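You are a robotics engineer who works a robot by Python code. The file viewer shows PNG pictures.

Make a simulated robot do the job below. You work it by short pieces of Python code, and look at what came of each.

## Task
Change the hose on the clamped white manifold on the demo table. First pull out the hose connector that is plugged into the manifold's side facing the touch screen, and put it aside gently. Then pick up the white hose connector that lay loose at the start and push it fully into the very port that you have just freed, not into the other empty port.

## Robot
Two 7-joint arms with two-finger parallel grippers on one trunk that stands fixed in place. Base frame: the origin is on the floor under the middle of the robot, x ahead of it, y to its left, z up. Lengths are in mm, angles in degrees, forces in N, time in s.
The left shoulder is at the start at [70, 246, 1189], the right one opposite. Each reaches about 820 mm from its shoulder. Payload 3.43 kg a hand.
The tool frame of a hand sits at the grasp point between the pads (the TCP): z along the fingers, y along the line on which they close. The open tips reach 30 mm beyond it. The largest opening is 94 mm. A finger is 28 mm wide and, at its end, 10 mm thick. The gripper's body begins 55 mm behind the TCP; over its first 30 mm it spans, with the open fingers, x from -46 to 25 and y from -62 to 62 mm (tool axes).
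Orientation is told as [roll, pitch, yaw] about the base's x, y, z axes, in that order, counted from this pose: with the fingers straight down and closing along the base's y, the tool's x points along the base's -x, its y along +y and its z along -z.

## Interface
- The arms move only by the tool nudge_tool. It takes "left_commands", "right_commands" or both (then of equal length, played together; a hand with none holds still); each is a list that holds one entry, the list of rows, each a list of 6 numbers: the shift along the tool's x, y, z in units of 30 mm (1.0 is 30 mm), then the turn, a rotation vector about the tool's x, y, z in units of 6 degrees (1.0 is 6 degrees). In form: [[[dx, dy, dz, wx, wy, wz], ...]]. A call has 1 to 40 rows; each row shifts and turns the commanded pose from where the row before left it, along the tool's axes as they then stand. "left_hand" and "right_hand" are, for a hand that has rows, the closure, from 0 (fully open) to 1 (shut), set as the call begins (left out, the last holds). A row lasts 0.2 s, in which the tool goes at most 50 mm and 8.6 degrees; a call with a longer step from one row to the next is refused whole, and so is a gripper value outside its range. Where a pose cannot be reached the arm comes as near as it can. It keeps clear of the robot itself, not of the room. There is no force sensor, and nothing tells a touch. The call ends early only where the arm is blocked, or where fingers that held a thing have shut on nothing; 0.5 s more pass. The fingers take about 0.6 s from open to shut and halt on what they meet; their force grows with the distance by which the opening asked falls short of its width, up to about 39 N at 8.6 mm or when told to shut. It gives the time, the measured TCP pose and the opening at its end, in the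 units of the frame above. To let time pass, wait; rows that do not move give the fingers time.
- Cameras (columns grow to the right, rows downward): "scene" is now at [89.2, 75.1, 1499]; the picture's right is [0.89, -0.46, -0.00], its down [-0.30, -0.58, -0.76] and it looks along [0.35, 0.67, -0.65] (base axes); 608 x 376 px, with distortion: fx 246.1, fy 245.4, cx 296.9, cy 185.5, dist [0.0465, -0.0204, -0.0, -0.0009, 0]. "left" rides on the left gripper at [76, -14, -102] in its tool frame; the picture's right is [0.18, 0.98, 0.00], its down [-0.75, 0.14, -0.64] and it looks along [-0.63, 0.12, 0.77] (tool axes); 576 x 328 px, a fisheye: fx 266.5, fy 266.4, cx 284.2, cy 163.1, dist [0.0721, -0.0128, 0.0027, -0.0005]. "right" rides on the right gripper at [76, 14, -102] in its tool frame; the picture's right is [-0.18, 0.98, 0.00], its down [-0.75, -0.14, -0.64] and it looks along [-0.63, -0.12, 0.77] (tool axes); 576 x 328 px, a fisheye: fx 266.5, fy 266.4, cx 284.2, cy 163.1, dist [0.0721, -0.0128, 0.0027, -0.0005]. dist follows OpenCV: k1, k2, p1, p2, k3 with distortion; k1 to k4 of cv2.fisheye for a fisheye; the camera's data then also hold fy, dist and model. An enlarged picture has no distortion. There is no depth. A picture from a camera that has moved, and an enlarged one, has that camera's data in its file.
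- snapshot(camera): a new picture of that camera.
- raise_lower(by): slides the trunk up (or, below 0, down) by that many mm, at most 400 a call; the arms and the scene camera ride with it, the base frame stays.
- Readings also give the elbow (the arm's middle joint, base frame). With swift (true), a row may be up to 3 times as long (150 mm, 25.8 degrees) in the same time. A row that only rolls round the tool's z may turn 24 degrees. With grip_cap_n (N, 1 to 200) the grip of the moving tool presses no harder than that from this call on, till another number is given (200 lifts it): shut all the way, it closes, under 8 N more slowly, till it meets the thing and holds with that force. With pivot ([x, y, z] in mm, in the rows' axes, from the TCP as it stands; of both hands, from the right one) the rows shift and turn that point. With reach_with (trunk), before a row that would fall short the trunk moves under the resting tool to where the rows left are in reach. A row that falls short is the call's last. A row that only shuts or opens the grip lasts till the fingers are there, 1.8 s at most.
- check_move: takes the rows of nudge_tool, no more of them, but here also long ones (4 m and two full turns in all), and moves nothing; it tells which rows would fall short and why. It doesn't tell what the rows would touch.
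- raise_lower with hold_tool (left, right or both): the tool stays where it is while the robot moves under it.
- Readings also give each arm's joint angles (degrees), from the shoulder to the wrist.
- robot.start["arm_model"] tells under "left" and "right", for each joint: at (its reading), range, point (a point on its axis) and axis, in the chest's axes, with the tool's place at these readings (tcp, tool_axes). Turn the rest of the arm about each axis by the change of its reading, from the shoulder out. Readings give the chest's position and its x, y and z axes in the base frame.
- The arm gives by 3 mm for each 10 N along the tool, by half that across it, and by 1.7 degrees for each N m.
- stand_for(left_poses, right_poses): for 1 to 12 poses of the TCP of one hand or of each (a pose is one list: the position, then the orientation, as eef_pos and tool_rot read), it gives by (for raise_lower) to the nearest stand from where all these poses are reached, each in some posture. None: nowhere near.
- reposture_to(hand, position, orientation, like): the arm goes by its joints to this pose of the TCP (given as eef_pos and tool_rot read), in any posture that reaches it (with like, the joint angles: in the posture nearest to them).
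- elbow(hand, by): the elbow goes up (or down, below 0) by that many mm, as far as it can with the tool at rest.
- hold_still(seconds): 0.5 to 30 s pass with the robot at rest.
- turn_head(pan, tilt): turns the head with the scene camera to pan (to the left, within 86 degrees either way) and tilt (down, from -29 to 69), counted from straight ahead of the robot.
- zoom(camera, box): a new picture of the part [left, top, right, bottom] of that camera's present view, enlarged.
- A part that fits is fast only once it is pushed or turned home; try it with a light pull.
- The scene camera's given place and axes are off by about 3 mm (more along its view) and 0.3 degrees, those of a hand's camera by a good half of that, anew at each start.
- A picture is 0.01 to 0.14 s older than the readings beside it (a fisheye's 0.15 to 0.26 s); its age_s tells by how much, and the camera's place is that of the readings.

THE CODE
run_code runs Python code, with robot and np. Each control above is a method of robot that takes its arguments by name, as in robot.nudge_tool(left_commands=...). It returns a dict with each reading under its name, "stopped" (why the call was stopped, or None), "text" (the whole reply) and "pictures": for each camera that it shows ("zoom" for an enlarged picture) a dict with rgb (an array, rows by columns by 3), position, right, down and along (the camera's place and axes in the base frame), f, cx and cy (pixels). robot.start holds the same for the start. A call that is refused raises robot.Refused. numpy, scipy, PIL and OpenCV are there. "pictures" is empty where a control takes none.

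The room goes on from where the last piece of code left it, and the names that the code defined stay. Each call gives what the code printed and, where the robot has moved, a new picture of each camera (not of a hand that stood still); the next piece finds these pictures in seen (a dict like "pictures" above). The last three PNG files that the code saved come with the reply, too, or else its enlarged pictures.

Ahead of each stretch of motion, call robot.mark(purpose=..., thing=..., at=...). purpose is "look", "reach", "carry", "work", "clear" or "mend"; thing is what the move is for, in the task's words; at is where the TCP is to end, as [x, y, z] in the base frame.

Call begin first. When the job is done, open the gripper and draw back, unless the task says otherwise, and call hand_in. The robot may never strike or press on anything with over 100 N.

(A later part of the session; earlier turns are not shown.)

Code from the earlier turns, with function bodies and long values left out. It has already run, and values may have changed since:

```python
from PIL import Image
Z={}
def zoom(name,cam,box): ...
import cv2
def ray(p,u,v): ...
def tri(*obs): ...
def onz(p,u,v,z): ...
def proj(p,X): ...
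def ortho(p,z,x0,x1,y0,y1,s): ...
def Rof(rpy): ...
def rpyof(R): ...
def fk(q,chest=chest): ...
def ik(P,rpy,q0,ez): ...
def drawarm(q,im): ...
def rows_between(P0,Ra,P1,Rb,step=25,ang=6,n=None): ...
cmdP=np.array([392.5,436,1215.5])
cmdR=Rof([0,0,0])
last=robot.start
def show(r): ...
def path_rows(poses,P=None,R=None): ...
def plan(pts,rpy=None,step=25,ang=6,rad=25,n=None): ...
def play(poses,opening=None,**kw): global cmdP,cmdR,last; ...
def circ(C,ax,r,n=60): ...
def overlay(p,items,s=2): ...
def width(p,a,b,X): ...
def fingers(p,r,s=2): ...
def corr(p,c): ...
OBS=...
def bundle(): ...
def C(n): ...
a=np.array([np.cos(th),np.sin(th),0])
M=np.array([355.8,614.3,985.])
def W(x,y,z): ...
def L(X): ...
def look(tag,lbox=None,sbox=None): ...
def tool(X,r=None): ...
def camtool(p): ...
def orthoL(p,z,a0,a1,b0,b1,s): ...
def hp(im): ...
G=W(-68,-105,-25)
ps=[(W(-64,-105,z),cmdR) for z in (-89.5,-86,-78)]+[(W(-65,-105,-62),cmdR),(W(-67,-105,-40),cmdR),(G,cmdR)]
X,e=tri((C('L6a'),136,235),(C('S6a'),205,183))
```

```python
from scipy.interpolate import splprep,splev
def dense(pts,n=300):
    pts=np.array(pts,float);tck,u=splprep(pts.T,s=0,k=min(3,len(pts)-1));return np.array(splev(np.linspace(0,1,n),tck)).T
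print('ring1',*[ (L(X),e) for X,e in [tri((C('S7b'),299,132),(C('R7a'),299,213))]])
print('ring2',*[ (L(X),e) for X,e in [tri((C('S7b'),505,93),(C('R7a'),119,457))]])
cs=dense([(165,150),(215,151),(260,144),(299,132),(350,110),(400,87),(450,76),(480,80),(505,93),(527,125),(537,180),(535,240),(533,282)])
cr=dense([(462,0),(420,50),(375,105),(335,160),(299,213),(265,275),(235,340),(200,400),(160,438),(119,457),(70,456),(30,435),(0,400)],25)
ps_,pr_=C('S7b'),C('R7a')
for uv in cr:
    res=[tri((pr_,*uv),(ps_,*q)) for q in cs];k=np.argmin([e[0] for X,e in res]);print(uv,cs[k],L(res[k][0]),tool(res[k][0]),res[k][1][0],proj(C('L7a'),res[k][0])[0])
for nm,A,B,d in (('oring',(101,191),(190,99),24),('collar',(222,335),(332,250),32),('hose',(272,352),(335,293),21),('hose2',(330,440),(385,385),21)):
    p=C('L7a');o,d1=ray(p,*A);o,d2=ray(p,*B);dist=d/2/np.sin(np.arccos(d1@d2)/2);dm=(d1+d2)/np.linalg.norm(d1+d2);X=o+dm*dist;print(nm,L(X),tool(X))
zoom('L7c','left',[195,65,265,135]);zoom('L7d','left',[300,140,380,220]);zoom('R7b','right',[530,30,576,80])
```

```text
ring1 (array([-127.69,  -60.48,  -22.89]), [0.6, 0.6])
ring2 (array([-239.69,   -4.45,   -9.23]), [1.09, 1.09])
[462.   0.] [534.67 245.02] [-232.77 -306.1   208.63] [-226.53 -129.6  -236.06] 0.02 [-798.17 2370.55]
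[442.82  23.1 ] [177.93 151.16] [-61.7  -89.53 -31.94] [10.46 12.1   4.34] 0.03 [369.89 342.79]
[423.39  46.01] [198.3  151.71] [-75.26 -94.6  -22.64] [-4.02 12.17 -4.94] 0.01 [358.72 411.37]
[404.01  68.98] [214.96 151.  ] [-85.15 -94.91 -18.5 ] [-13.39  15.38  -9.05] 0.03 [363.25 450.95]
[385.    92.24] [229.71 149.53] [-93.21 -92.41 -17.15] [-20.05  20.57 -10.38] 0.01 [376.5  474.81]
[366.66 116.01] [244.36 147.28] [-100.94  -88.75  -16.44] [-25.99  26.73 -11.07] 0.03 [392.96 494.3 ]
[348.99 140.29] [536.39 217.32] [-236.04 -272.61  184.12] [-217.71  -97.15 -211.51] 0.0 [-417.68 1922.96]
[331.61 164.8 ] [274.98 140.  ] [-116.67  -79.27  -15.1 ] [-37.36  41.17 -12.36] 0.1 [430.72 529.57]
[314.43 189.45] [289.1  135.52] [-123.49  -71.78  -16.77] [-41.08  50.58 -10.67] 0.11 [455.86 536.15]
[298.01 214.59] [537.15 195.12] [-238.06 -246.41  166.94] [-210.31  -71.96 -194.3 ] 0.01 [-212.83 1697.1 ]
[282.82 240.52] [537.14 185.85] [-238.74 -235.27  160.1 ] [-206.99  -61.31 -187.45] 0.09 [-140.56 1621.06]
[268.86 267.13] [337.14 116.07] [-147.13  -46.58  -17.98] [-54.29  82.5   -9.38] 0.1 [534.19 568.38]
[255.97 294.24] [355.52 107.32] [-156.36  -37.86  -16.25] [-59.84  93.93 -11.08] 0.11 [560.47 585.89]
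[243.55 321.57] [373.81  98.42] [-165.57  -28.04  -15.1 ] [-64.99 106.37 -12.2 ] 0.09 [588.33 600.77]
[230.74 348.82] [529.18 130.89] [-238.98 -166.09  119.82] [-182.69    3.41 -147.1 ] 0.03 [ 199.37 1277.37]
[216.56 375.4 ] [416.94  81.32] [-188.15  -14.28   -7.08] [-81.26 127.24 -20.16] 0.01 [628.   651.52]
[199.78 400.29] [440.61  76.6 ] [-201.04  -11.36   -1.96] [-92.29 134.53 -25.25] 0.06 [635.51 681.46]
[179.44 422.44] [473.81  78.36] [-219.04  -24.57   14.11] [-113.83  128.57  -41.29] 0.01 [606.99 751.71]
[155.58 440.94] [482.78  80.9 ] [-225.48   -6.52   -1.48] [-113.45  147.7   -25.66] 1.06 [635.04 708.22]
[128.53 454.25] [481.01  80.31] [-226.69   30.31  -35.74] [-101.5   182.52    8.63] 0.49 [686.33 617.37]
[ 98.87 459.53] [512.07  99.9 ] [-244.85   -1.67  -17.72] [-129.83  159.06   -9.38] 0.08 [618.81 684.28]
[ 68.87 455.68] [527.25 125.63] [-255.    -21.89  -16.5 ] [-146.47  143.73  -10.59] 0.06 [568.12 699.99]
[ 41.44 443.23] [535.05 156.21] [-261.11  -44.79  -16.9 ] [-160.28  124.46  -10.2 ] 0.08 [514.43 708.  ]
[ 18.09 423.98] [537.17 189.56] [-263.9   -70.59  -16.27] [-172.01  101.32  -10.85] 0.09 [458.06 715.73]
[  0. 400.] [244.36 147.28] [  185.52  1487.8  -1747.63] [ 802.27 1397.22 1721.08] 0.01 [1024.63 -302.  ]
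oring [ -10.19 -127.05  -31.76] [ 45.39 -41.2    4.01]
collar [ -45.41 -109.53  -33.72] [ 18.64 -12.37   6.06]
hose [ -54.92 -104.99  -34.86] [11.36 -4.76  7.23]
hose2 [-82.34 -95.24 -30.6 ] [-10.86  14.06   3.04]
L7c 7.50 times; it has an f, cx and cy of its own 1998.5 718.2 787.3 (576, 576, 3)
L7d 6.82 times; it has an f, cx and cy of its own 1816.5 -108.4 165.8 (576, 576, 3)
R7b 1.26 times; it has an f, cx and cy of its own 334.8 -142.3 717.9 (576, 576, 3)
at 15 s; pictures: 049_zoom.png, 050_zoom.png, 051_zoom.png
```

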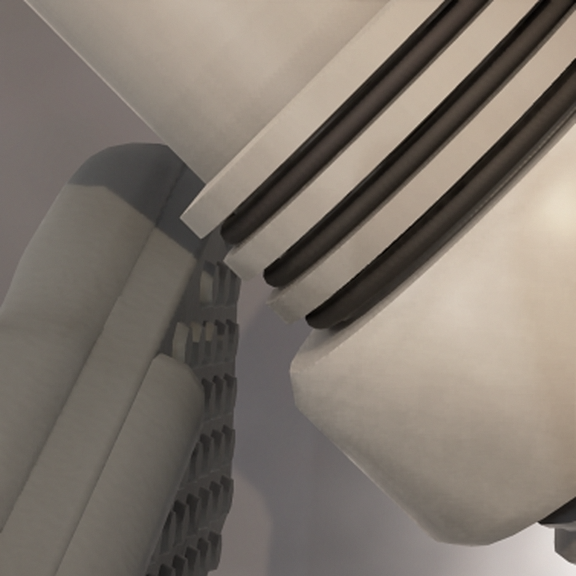

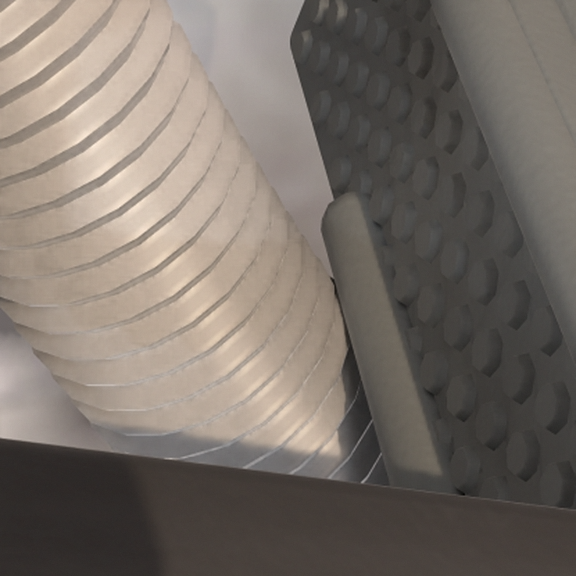

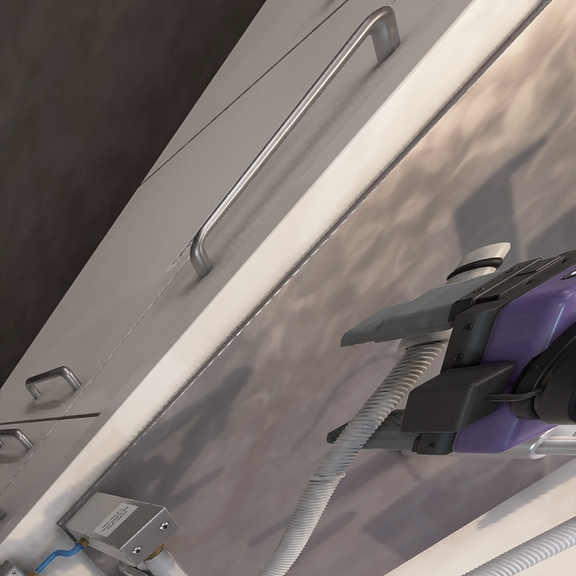

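```python
G=W(-68,-92,-42)
robot.mark(purpose='mend',thing='pulled-out hose connector',at=G.tolist())
r=play(plan([G],[0,0,-45],step=5,ang=4))
look('8a',[150,0,400,220],[270,185,390,260])
Z['L8']=robot.snapshot(camera='left')['pictures']['left']
```

```text
{'stopped': None, 'time': 16.6, 'left_eef_pos': [338.9, 502.9, 943.9], 'left_tool_rot': [-0.1, 0.0, -44.9], 'left_opening': 72.0, 'left_joint angles': [147.2, 14.6, -40.9, 117.8, 31.6, -35.2, -97.5], 'left_elbow': [238.3, 338.9, 1407.3], 'chest position': [-0.1, 0.6, 1190.2]}
cmd [339.03 501.13 943.  ] [  0.   0. -45.]
L8a 1.93 times; it has an f, cx and cy of its own 513.7 312.2 418.0 (576, 576, 3)
S8a 5.04 times; it has an f, cx and cy of its own 1241.2 138.2 2.4 (378, 608, 3)
at 17 s; pictures: scene, left, 053_zoom.png, 054_zoom.png
```

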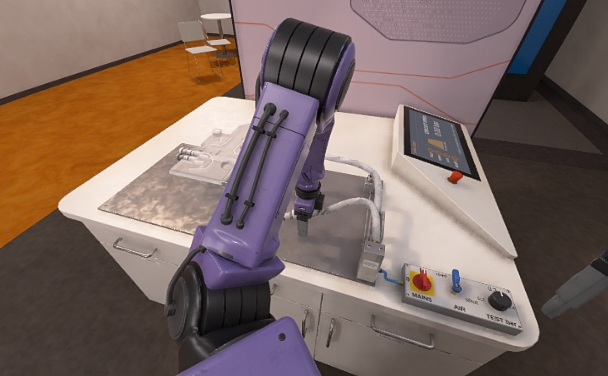

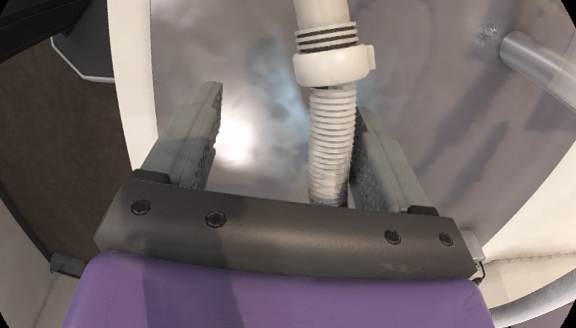

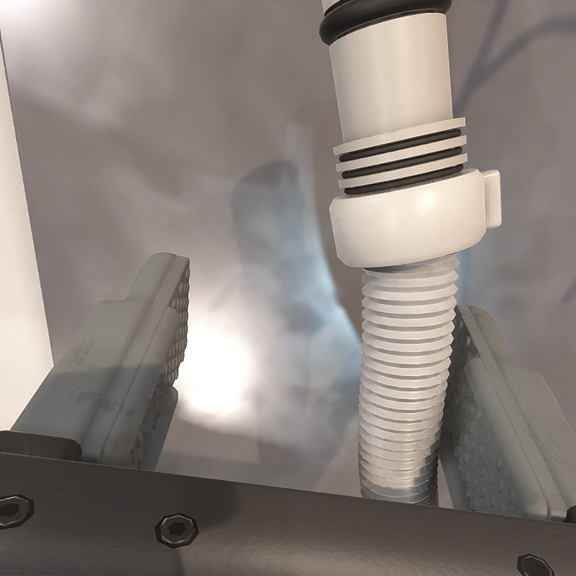

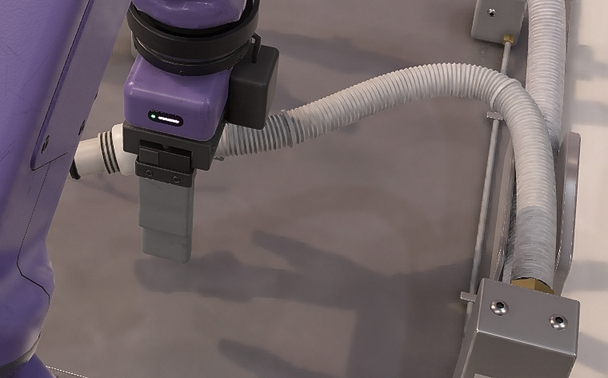

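```python
def bysize(p,A,B,d):
    o,d1=ray(p,*A);o,d2=ray(p,*B);dist=d/2/np.sin(np.arccos(d1@d2)/2);dm=(d1+d2)/np.linalg.norm(d1+d2);return o+dm*dist
for nm,A,B,d in (('nose',(335,80),(449,50),22),('collar',(333,232),(485,198),32),('hose',(364,300),(457,292),21),('hose2',(359,430),(443,430),21)):
    X=bysize(C('L8a'),A,B,d);print(nm,L(X),tool(X))
X,e=tri((C('L8a'),399,134),(C('S8a'),100,154));print('ribfront',L(X),tool(X),e)
zoom('R8a','right',[490,20,570,100]);zoom('L8b','left',[300,140,380,220]);zoom('R8b','right',[530,30,576,80])
```

```text
nose [ -2.49 -88.29 -60.54] [64.17  2.59 19.44]
collar [-26.87 -78.66 -51.84] [39.8  12.2  10.72]
hose [-43.23 -73.22 -48.47] [23.43 17.64  7.34]
hose2 [-74.39 -67.34 -37.63] [-7.73 23.49 -3.51]
ribfront [-12.   -84.69 -55.67] [54.67  6.17 14.56] [0.99, 0.99]
R8a 2.43 times; it has an f, cx and cy of its own 646.3 -607.9 677.4 (576, 576, 3)
L8b 6.82 times; it has an f, cx and cy of its own 1816.5 -108.4 165.8 (576, 576, 3)
R8b 1.26 times; it has an f, cx and cy of its own 334.8 -142.3 717.9 (576, 576, 3)
at 17 s; pictures: 057_zoom.png, 058_zoom.png, 059_zoom.png
```

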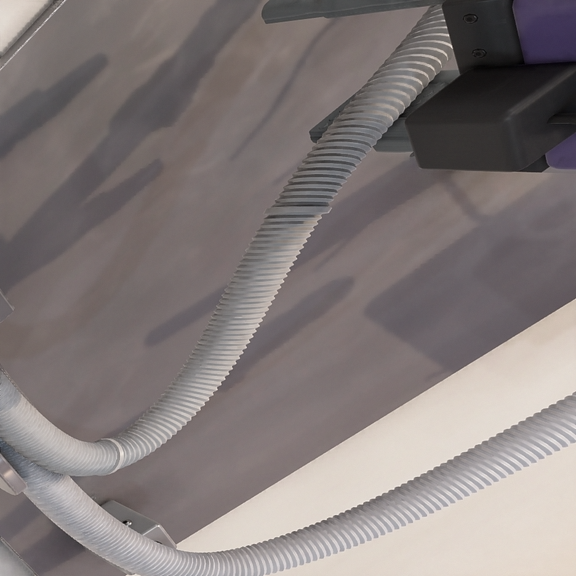

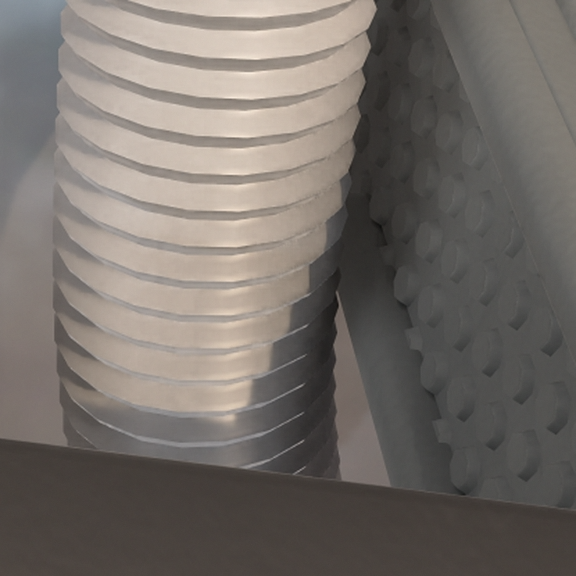

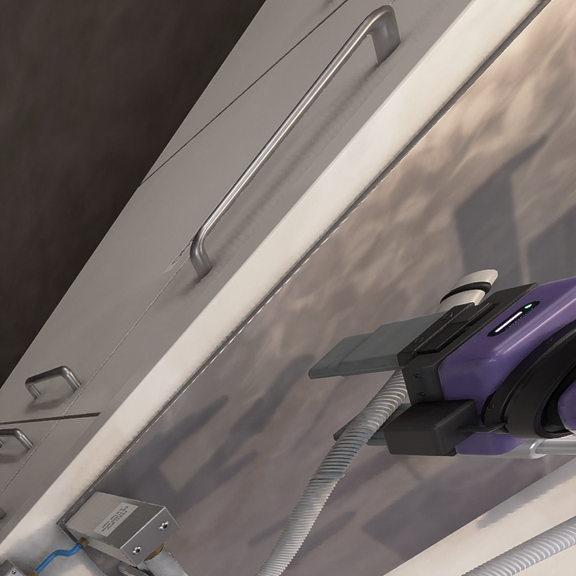

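```python
print('ring1 was',L(tri((C('S8a'),290,128),(C('R8a'),299,211))[0]))
G=W(-68,-62,-48)
robot.mark(purpose='mend',thing='pulled-out hose connector',at=G.tolist())
r=play(plan([G],step=6))
look('9a',[150,0,400,220],[270,185,390,260]);zoom('R9a','right',[490,20,570,100])
```

```text
ring1 was [-120.7   -49.41  -34.1 ]
{'stopped': None, 'time': 18.4, 'left_eef_pos': [360.3, 523.4, 936.3], 'left_tool_rot': [-0.1, 0.0, -44.9], 'left_opening': 72.0, 'left_joint angles': [142.8, 16.7, -40.4, 110.5, 33.4, -38.5, -96.6], 'left_elbow': [251.2, 348.2, 1391.4], 'chest position': [-0.1, 0.5, 1190.4]}
cmd [360.2  522.38 937.  ] [  0.   0. -45.]
L9a 1.93 times; it has an f, cx and cy of its own 513.7 312.2 418.0 (576, 576, 3)
S9a 5.04 times; it has an f, cx and cy of its own 1241.2 138.2 2.4 (378, 608, 3)
R9a 2.43 times; it has an f, cx and cy of its own 646.3 -607.9 677.4 (576, 576, 3)
at 19 s; pictures: scene, left, 061_zoom.png, 062_zoom.png, 063_zoom.png
```

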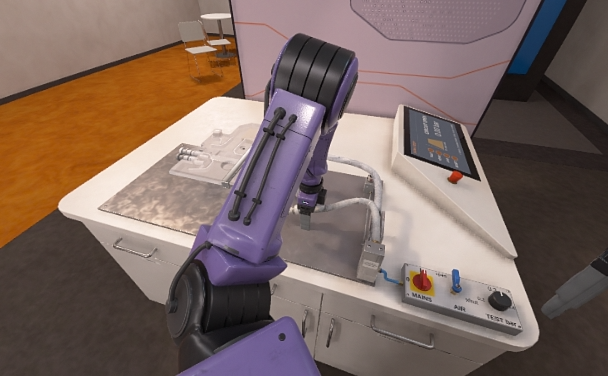

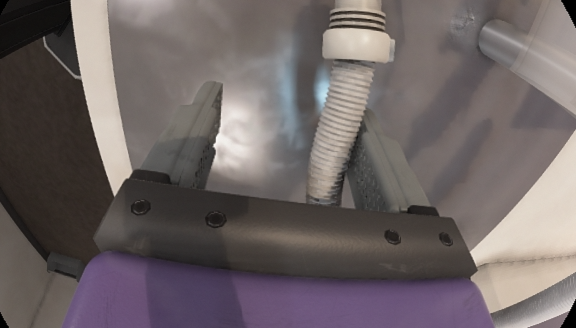

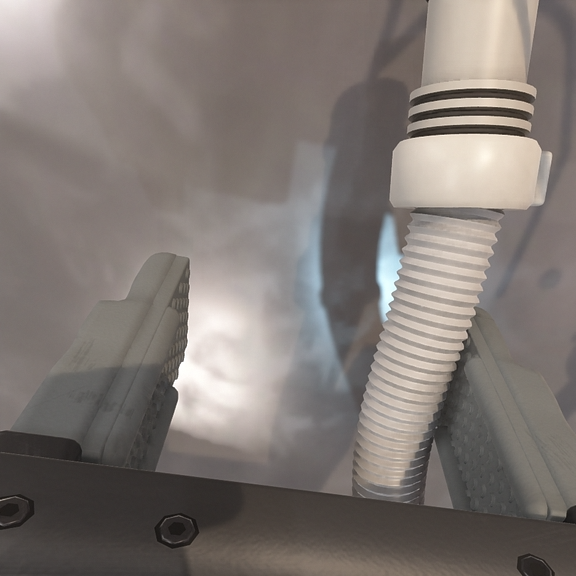

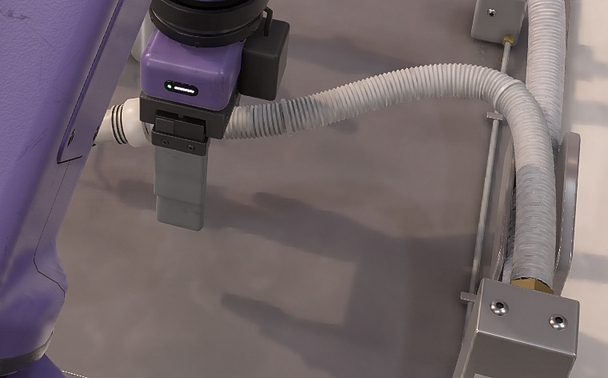

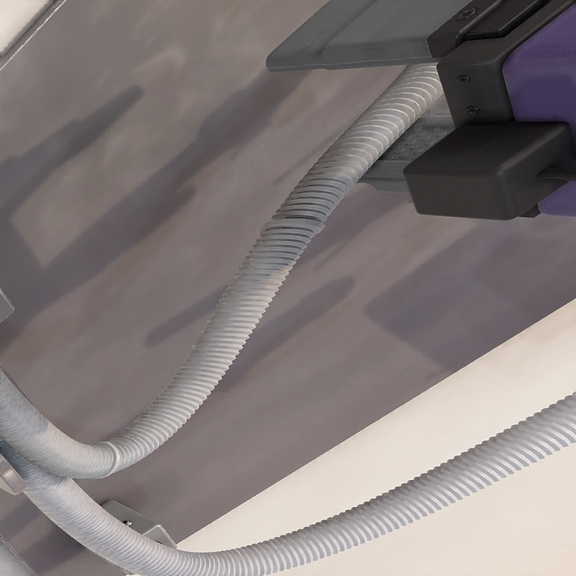

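```python
for nm,A,B,d in (('nose',(426,30),(535,30),22),('collar',(391,178),(539,178),32),('hose',(402,250),(494,255),21),('hose2',(357,440),(428,450),21)):
    X=bysize(C('L9a'),A,B,d);print(nm,L(X),tool(X))
X,e=tri((C('L9a'),474,91),(C('S9a'),112,124));print('ribfront',L(X),tool(X),e)
X,e=tri((C('S9a'),285,118),(C('R9a'),293,226));print('ring1',L(X),e)
print(L(tri((C('S9a'),505,93),(C('R9a'),117,459))[0]))
zoom('R9b','right',[530,30,576,80])
Image.fromarray(orthoL(C('L0'),1002,-120,280,-130,270,2.5)).save('o1.png')
Image.fromarray(Z['R9b']['rgb']).save('o2.png')
Image.fromarray(zoom('S9b','scene',[150,100,330,212])['rgb']).save('o3.png')
```

```text
nose [  4.46 -40.68 -82.57] [71.81 20.59 33.83]
collar [-21.3  -36.95 -71.34] [46.05 24.3  22.6 ]
hose [-36.15 -36.47 -65.01] [31.21 24.77 16.27]
hose2 [-93.17 -33.93 -58.93] [-25.81  27.3   10.18]
ribfront [ -4.65 -40.13 -75.72] [62.7  21.13 26.98] [0.91, 0.91]
ring1 [-113.49  -23.62  -53.45] [0.55, 0.55]
[-240.26   -1.03  -11.98]
R9b 1.26 times; it has an f, cx and cy of its own 334.8 -142.3 717.9 (576, 576, 3)
S9b 3.38 times; it has an f, cx and cy of its own 830.8 492.1 287.7 (378, 608, 3)
at 19 s; pictures: o1.png, o2.png, o3.png
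```

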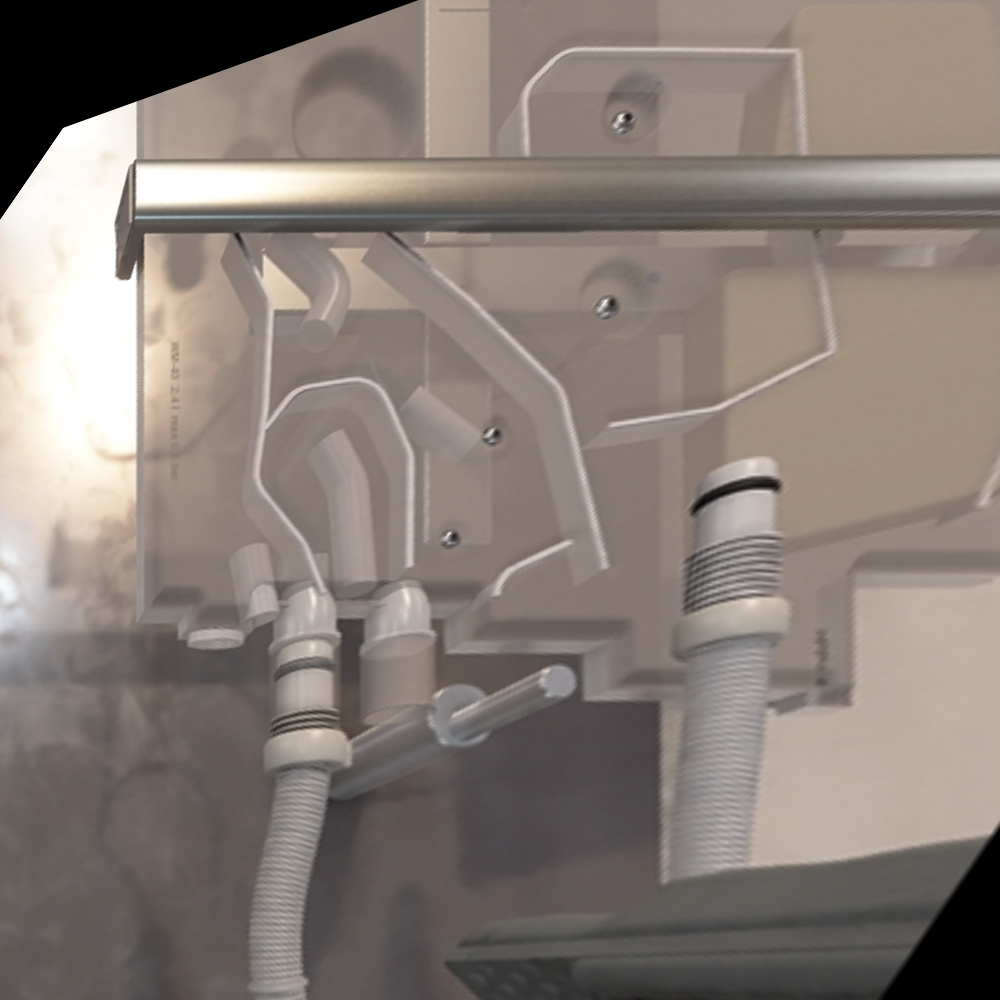

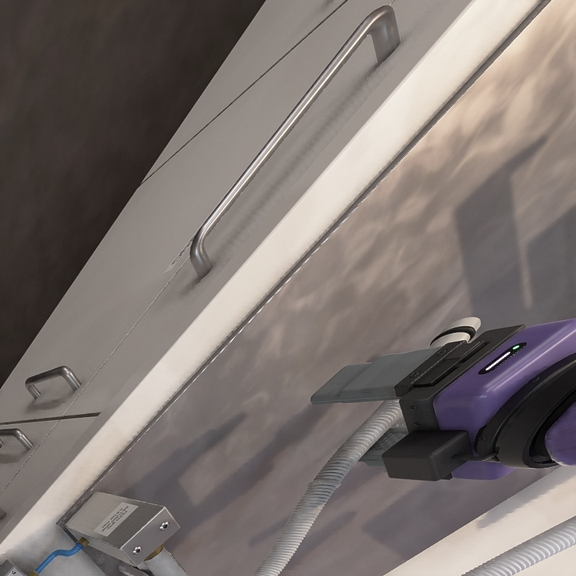

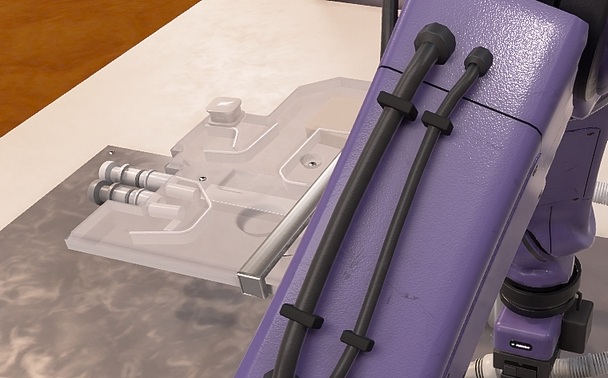

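```python
G=W(-72,-30,-57)
robot.mark(purpose='mend',thing='pulled-out hose connector',at=G.tolist())
r=play(plan([W(-72,-52,-57),G],step=5,rad=8))
look('10a',[200,0,450,220],[270,185,390,260]);zoom('R10a','right',[530,30,576,80])
```

```text
{'stopped': None, 'time': 21.1, 'left_eef_pos': [386.5, 541.5, 928.2], 'left_tool_rot': [-0.1, 0.0, -44.9], 'left_opening': 72.0, 'left_joint angles': [138.1, 19.3, -38.8, 102.3, 33.5, -42.0, -93.7], 'left_elbow': [264.2, 358.4, 1372.8], 'chest position': [-0.2, 0.5, 1190.4]}
cmd [385.62 542.23 928.  ] [  0.   0. -45.]
L10a 1.88 times; it has an f, cx and cy of its own 500.8 181.3 421.3 (576, 576, 3)
S10a 5.04 times; it has an f, cx and cy of its own 1241.2 138.2 2.4 (378, 608, 3)
R10a 1.26 times; it has an f, cx and cy of its own 334.8 -142.3 717.9 (576, 576, 3)
at 21 s; pictures: scene, left, 068_zoom.png, 069_zoom.png, 070_zoom.png
```

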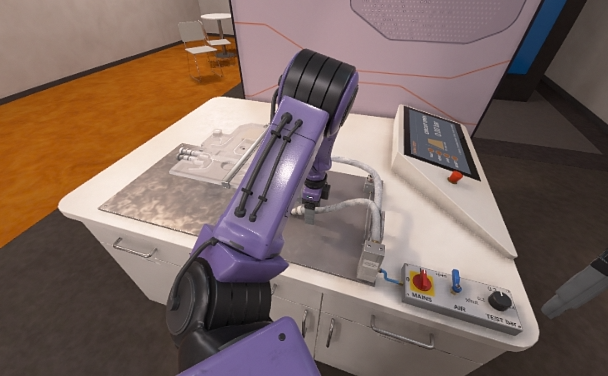

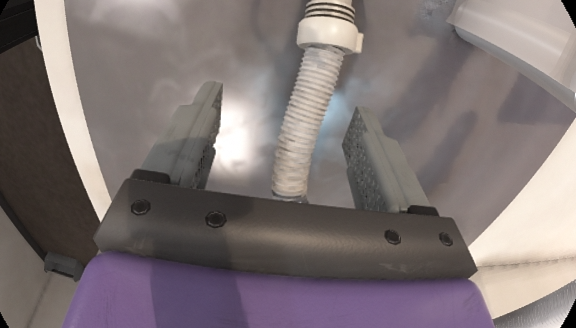

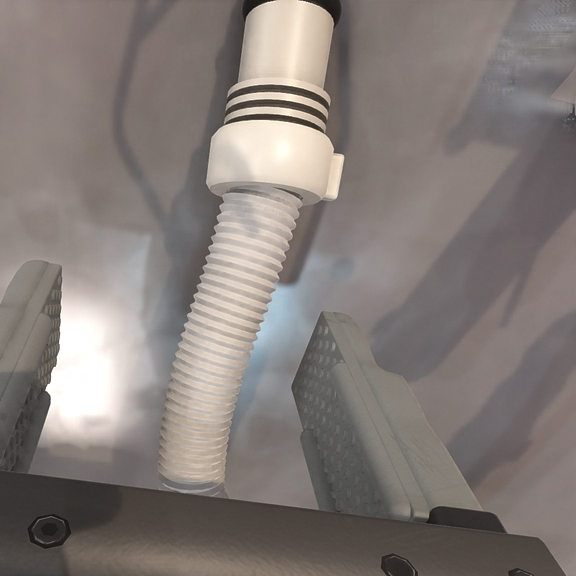

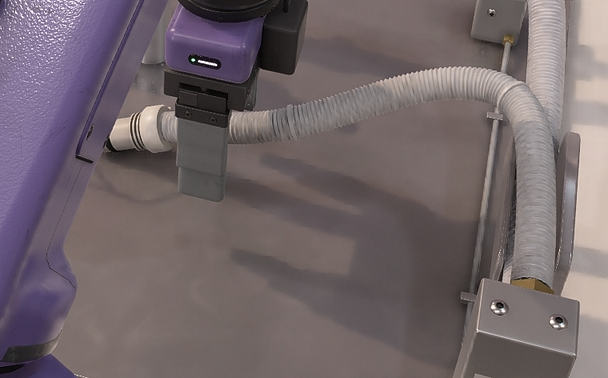

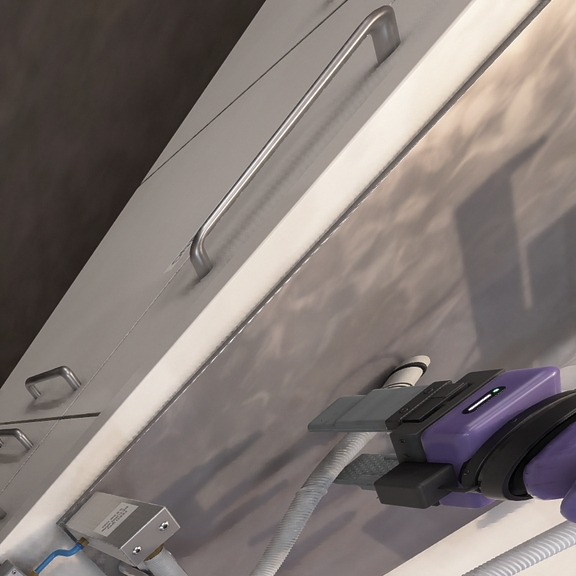

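```python
for nm,A,B,d in (('nose',(243,45),(330,55),22),('collar',(209,158),(331,172),32),('hose',(212,240),(289,255),21)):
    X=bysize(C('L10a'),A,B,d);print(nm,L(X),tool(X))
X,e=tri((C('L10a'),280,95),(C('S10a'),133,133));print('ribfront',L(X),e)
G=W(-72,-28,-15)
robot.mark(purpose='reach',thing='loose white hose connector',at=W(22,146.5,90).tolist())
r=play(plan([W(-72,-30,30),W(-35,65,95),W(22,146.5,90)],[0,0,-47],step=28,rad=50),opening=60)
look('11a',[230,0,380,140]);zoom('R11a','right',[530,30,576,80]);zoom('S11a','scene',[270,170,390,245])
```

```text
nose [  -2.58  -16.32 -113.69] [70.55 13.68 56.86]
collar [ -26.29  -15.26 -100.54] [46.84 14.72 43.71]
hose [-44.45 -16.54 -89.14] [28.68 13.42 32.31]
ribfront [ -11.01  -16.43 -106.55] [0.46, 0.46]
{'stopped': None, 'time': 24.2, 'left_eef_pos': [442.9, 733.7, 1076.0], 'left_tool_rot': [-0.1, -0.1, -47.1], 'left_opening': 60.1, 'left_joint angles': [122.8, 44.6, -35.5, 29.3, 41.8, -101.1, -70.8], 'left_elbow': [244.7, 464.1, 1271.7], 'chest position': [0.2, -0.1, 1188.8]}
cmd [ 443.63  733.6  1075.  ] [  0.   0. -47.]
L11a 3.35 times; it has an f, cx and cy of its own 892.1 204.2 642.8 (576, 576, 3)
R11a 1.26 times; it has an f, cx and cy of its own 334.8 -142.3 717.9 (576, 576, 3)
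S11a 5.04 times; it has an f, cx and cy of its own 1239.8 138.2 78.1 (378, 608, 3)
at 24 s; pictures: scene, left, 073_zoom.png, 074_zoom.png, 075_zoom.png
```

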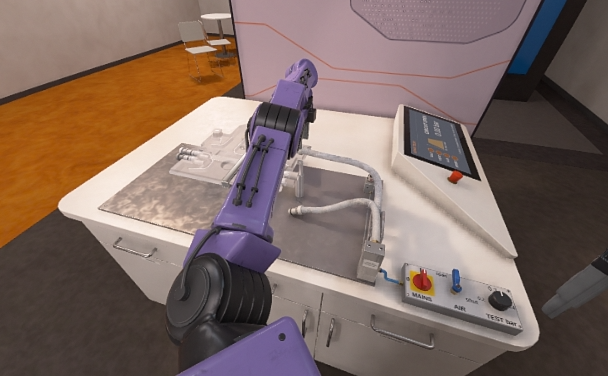

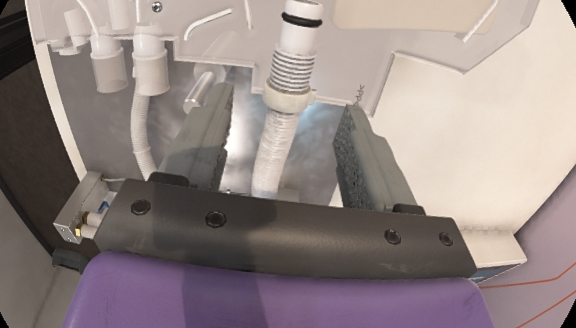

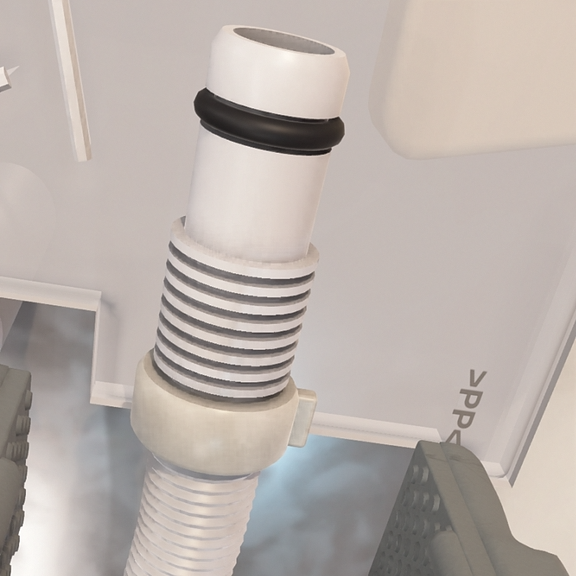

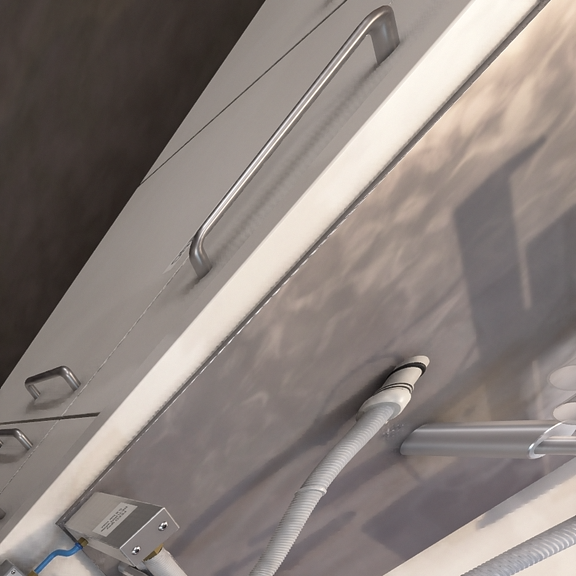

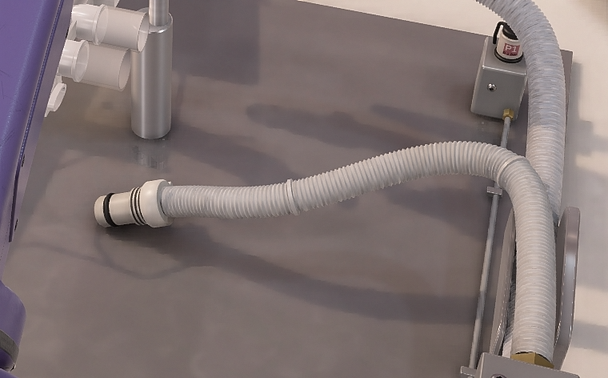

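```python
Z['L11']=seen['left'];r11=last
p=C('L11a')
for nm,A,B,d in (('oring',(194,105),(345,131),24),('rib',(171,230),(319,258),26),('collar',(133,395),(295,425),32)):
    X=bysize(p,A,B,d);print(nm,L(X),tool(X))
for nm,uv in (('lo',(269,118)),('lr',(245,243)),('lc',(214,411))):
    X,e=tri((p,*uv),*[(C(c),u,v) for c,u,v in OBS[nm]]);print(nm,L(X),tool(X),e)
print('text',L(tri((p,467,406),(C('L1b'),225,458),(C('L0b'),188,404))[0]))
p=C('L4a')
for nm,A,B,d in (('old oring',(228,221),(377,249),24),('old rib',(204,332),(351,358),26)):
    X=bysize(p,A,B,d);print(nm,L(X))
```

```text
oring [ 71.11 149.03  32.67] [48.71  1.21 58.25]
rib [ 51.35 148.77  30.43] [28.95  1.72 60.52]
collar [ 20.25 148.23  30.96] [-2.14  2.37 60.04]
lo [ 71.65 148.62  32.84] [49.22  0.78 58.07] [0.59, 0.32, 0.28]
lr [ 52.61 148.25  32.35] [30.19  1.14 58.6 ] [0.6, 0.28, 0.32]
lc [ 21.87 147.39  32.44] [-0.56  1.46 58.56] [1.21, 0.93, 0.31]
text [ 21.16 202.79  13.92]
old oring [-20.37  -1.01  -2.89]
old rib [-39.3   -1.02  -2.62]
at 24 s; pictures: none, as the robot has not moved
```

```python
G=W(22,147.5,50.5)
robot.mark(purpose='reach',thing='loose white hose connector',at=G.tolist())
r=play(plan([G],[0,0,-46.3],step=14))
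if not r['stopped'] and abs(r['left_eef_pos'][2]-G[2])<3.5:
    r=play([(cmdP,cmdR)],opening=0,grip_cap_n=39)
look('12a',[205,0,385,170]);zoom('S12a','scene',[280,130,420,260])
```

```text
{'stopped': None, 'time': 25.5, 'left_eef_pos': [445.4, 735.5, 1035.8], 'left_tool_rot': [-0.1, -0.1, -46.4], 'left_opening': 60.1, 'left_joint angles': [118.9, 45.1, -34.2, 31.5, 40.9, -94.9, -73.6], 'left_elbow': [250.6, 461.5, 1258.3], 'chest position': [0.2, 0.3, 1188.8]}
cmd [ 444.33  734.31 1035.5 ] [  0.    0.  -46.3]
{'stopped': None, 'time': 26.6, 'left_eef_pos': [445.5, 735.7, 1035.9], 'left_tool_rot': [0.0, -0.2, -46.2], 'left_opening': 29.5, 'left_joint angles': [118.8, 45.1, -34.0, 31.3, 40.9, -95.1, -73.3], 'left_elbow': [249.8, 463.9, 1259.5], 'chest position': [0.3, 0.3, 1188.8]}
cmd [ 444.33  734.31 1035.5 ] [  0.    0.  -46.3]
L12a 2.77 times; it has an f, cx and cy of its own 739.0 250.7 540.9 (576, 576, 3)
S12a 2.91 times; it has an f, cx and cy of its own 715.7 151.1 161.2 (378, 608, 3)
at 27 s; pictures: scene, left, 079_zoom.png, 080_zoom.png
```

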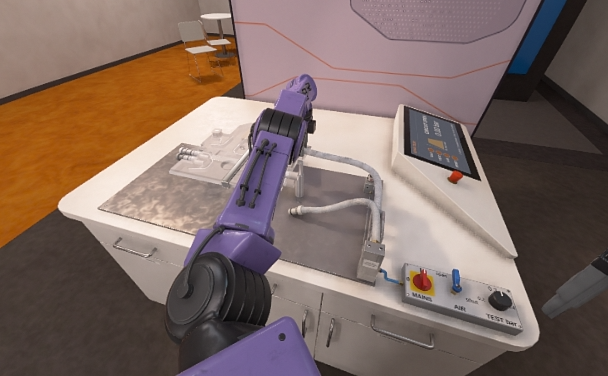

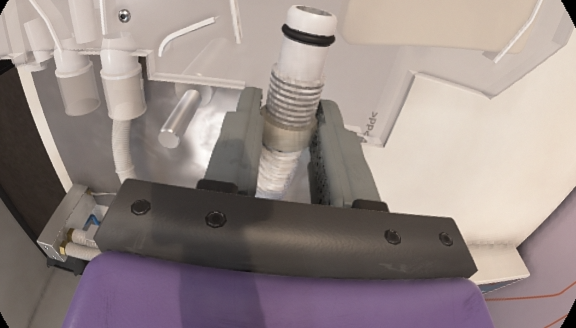

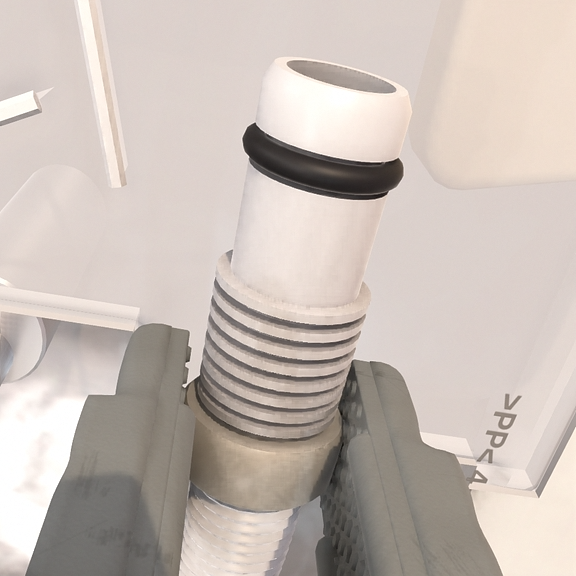

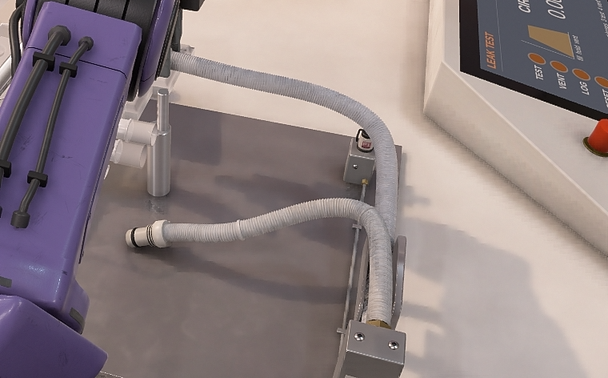

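```python
p=C('L12a')
for nm,A,B,d in (('oring',(243,142),(404,175),24),('rib',(217,265),(371,296),26)):
    X=bysize(p,A,B,d);print(nm,L(X),tool(X))
G=W(-71,0,19)
robot.mark(purpose='carry',thing='loose white hose connector',at=G.tolist())
r=play(plan([W(14,145,84),W(-45,65,80),W(-72,4,45),G],[0,0,-44.9],step=16,rad=35))
look('13a',[225,0,385,130],[260,160,330,204]);zoom('S13b','scene',[280,130,420,260])
print(L(last['left_eef_pos']))
```

```text
oring [ 72.45 150.55  32.45] [50.37  0.1  18.28]
rib [ 52.99 150.18  29.75] [30.92  0.17 21.04]
{'stopped': None, 'time': 30.5, 'left_eef_pos': [406.2, 564.7, 1003.4], 'left_tool_rot': [-0.2, 0.0, -44.5], 'left_opening': 29.5, 'left_joint angles': [143.1, 15.8, -43.2, 95.9, 34.7, -56.8, -86.1], 'left_elbow': [251.4, 344.9, 1394.6], 'chest position': [0.4, -0.2, 1189.4]}
cmd [ 406.09  564.18 1004.  ] [  0.    0.  -44.9]
L13a 3.13 times; it has an f, cx and cy of its own 834.1 208.9 637.0 (576, 576, 3)
S13a 8.55 times; it has an f, cx and cy of its own 2104.2 319.8 218.7 (378, 608, 3)
S13b 2.91 times; it has an f, cx and cy of its own 715.7 151.1 161.2 (378, 608, 3)
[-70.71   0.44  18.4 ]
at 30 s; pictures: scene, left, 083_zoom.png, 084_zoom.png, 085_zoom.png
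```

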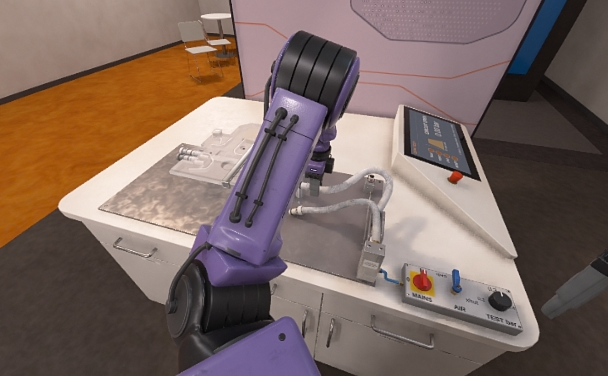

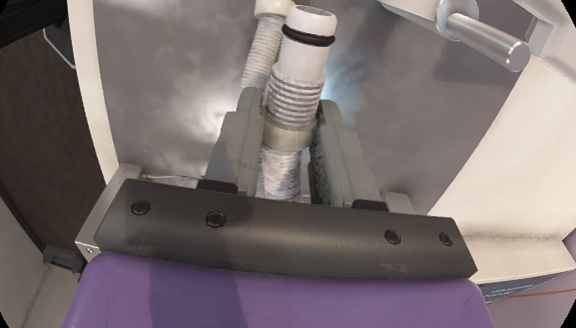

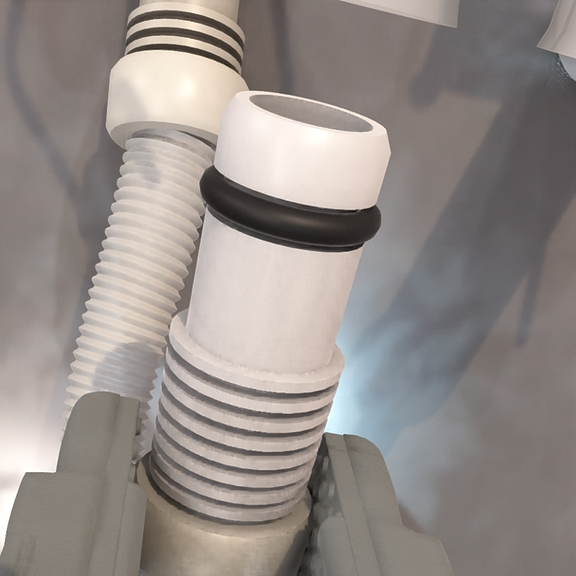

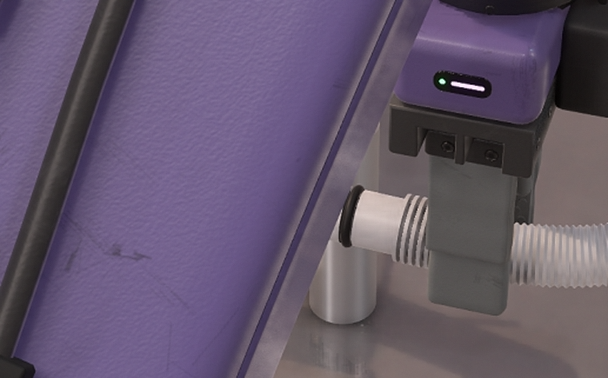

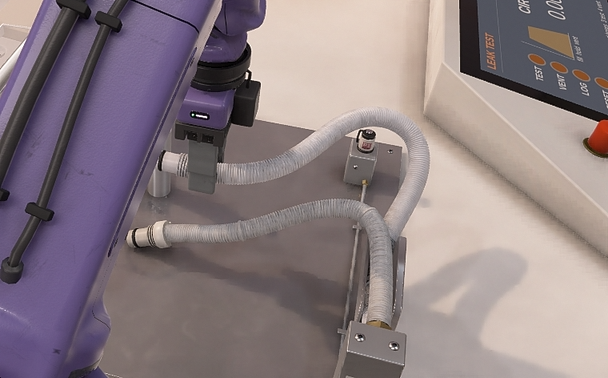

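```python
r13=last
zoom('L13c','left',[275,0,365,60]);zoom('R13a','right',[552,45,576,72])
p=C('L13a')
Xo=bysize(p,(200,183),(381,222),24);Xr=bysize(p,(170,325),(344,360),26.5);print(L(Xo),L(Xr),tool(Xo),tool(Xr))
print('on z: oring',L(onz(p,290.5,202.5,985)),'rib',L(onz(p,257,342.5,985)),'tip',L(onz(p,311,113,985)),'port edge',L(onz(p,457,26,985)),'p2 edge',L(onz(p,537,46,985)))
p=C('L4a');print('ref: oring',L(onz(p,302.5,235,985)),'tip',L(onz(p,317,164,985)),'port edges',L(onz(p,243,67,985)),L(onz(p,439,114,985)),'p2',L(onz(p,506,122,985)))
prof=[(0,13.5),(-5,13.5),(5,13.5)]
Image.fromarray(overlay(C('L13c'),[(M,a,prof,(255,0,0)),(M,a,[(-20.5,12),(-9.5,8)],(0,160,0))])).save('o1.png')
Image.fromarray(Z['R13a']['rgb']).save('o2.png')
Image.fromarray(cv2.resize(cv2.addWeighted(Z['S1a']['rgb'],.5,Z['S13a']['rgb'],.5,0),None,fx=2,fy=2,interpolation=cv2.INTER_CUBIC)).save('o3.png')
```

```text
L13c 5.61 times; it has an f, cx and cy of its own 1494.6 57.3 1112.8 (576, 576, 3)
R13a 6.11 times; it has an f, cx and cy of its own 1628.2 -2400.4 1298.8 (576, 576, 3)
[-20.38   0.94   1.04] [-40.82   1.44  -3.49] [50.33  0.91 17.36] [29.88  1.28 21.89]
on z: oring [-20.6    1.06   0.  ] rib [-39.54   0.98   0.  ] tip [-10.36   0.99   0.  ] port edge [ 1.31 15.37  0.  ] p2 edge [ 1.32 25.37  0.  ]
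ref: oring [-19.49  -1.39   0.  ] tip [-9.27 -1.63  0.  ] port edges [  0.58 -14.45   0.  ] [ 0.19 13.68  0.  ] p2 [ 1.   23.37  0.  ]
at 30 s; pictures: o1.png, o2.png, o3.png
```

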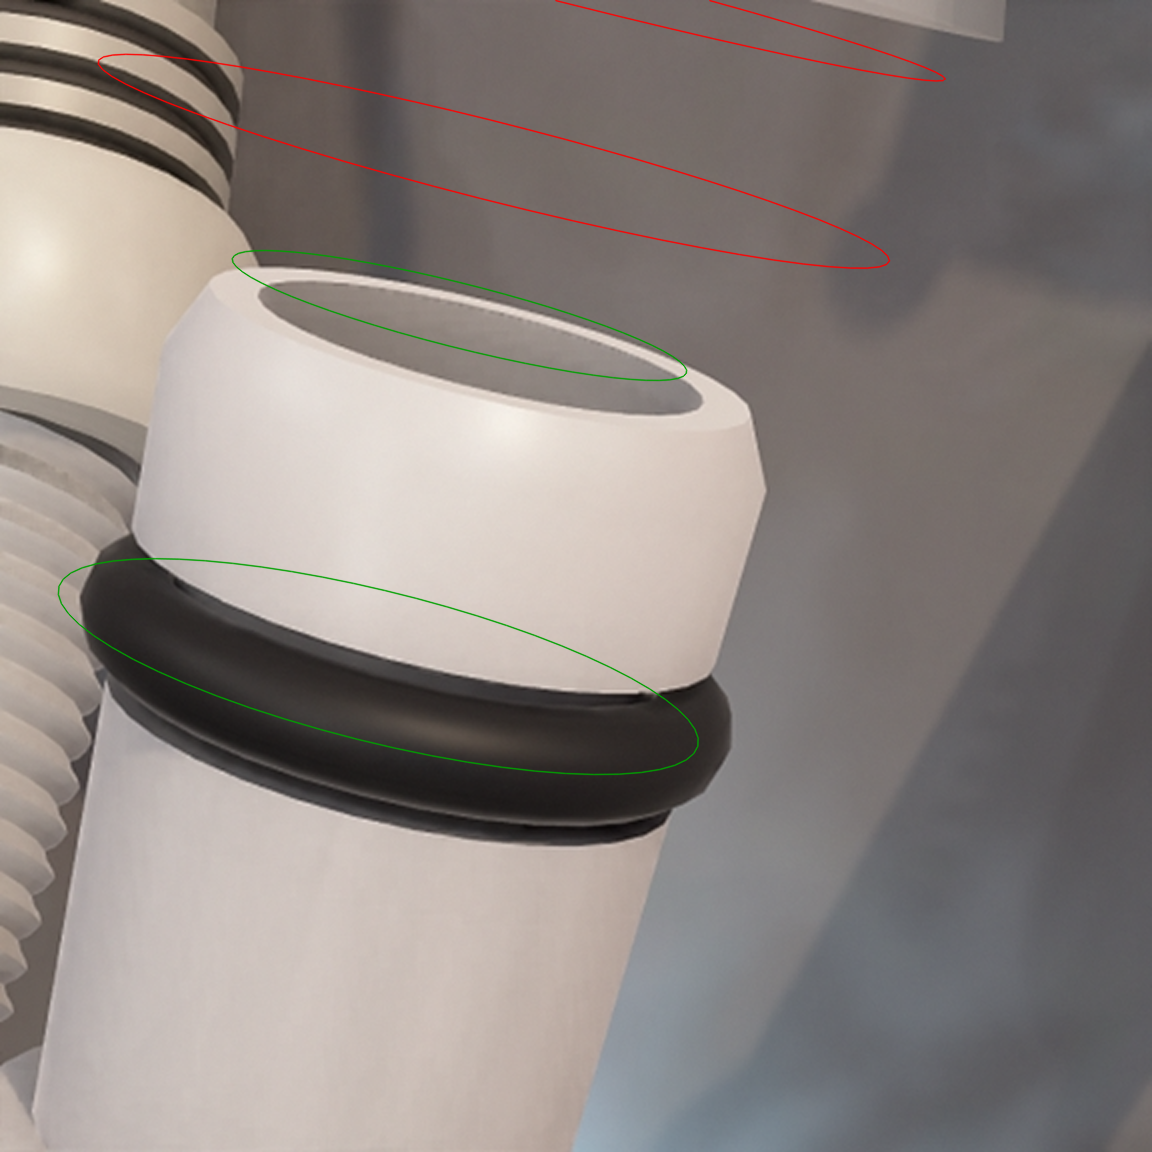

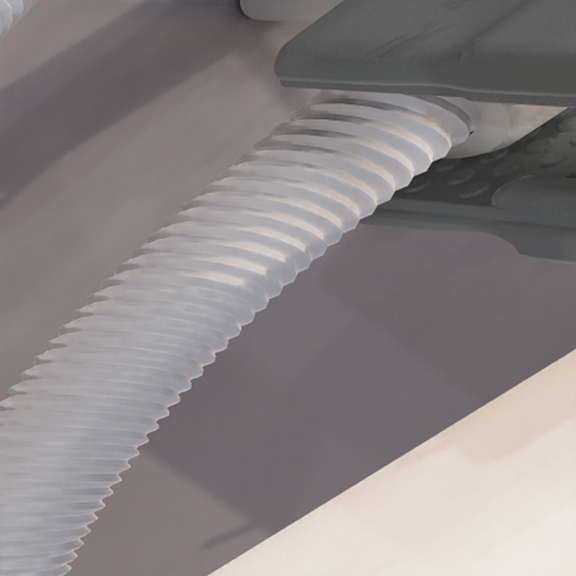

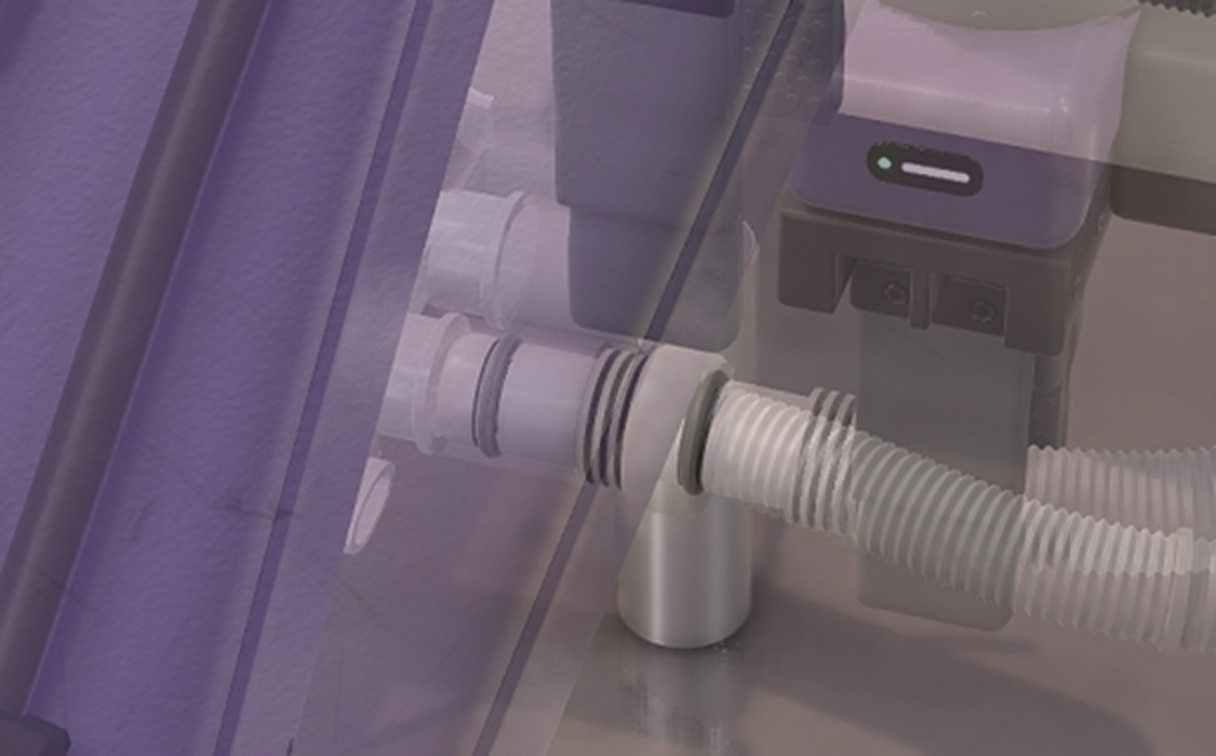

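```python
G=W(-52,0.2,19)
robot.mark(purpose='work',thing='white hose connector into the freed port',at=W(-30,0,19).tolist())
r=play(plan([G],step=4))
look('14a',[225,0,385,130],[260,160,330,204])
print(L(last['left_eef_pos']))
```

```text
{'stopped': None, 'time': 32.1, 'left_eef_pos': [392.9, 578.3, 1005.2], 'left_tool_rot': [-0.1, -0.3, -44.3], 'left_opening': 29.5, 'left_joint angles': [144.3, 17.8, -44.8, 96.0, 33.8, -56.5, -88.1], 'left_elbow': [243.9, 356.2, 1395.6], 'chest position': [0.9, 0.2, 1189.3]}
cmd [ 392.77  577.74 1004.  ] [  0.    0.  -44.9]
L14a 3.13 times; it has an f, cx and cy of its own 834.1 208.9 637.0 (576, 576, 3)
S14a 8.55 times; it has an f, cx and cy of its own 2104.2 319.8 218.7 (378, 608, 3)
[-51.69   0.69  20.2 ]
at 32 s; pictures: scene, left, 090_zoom.png, 091_zoom.png
```

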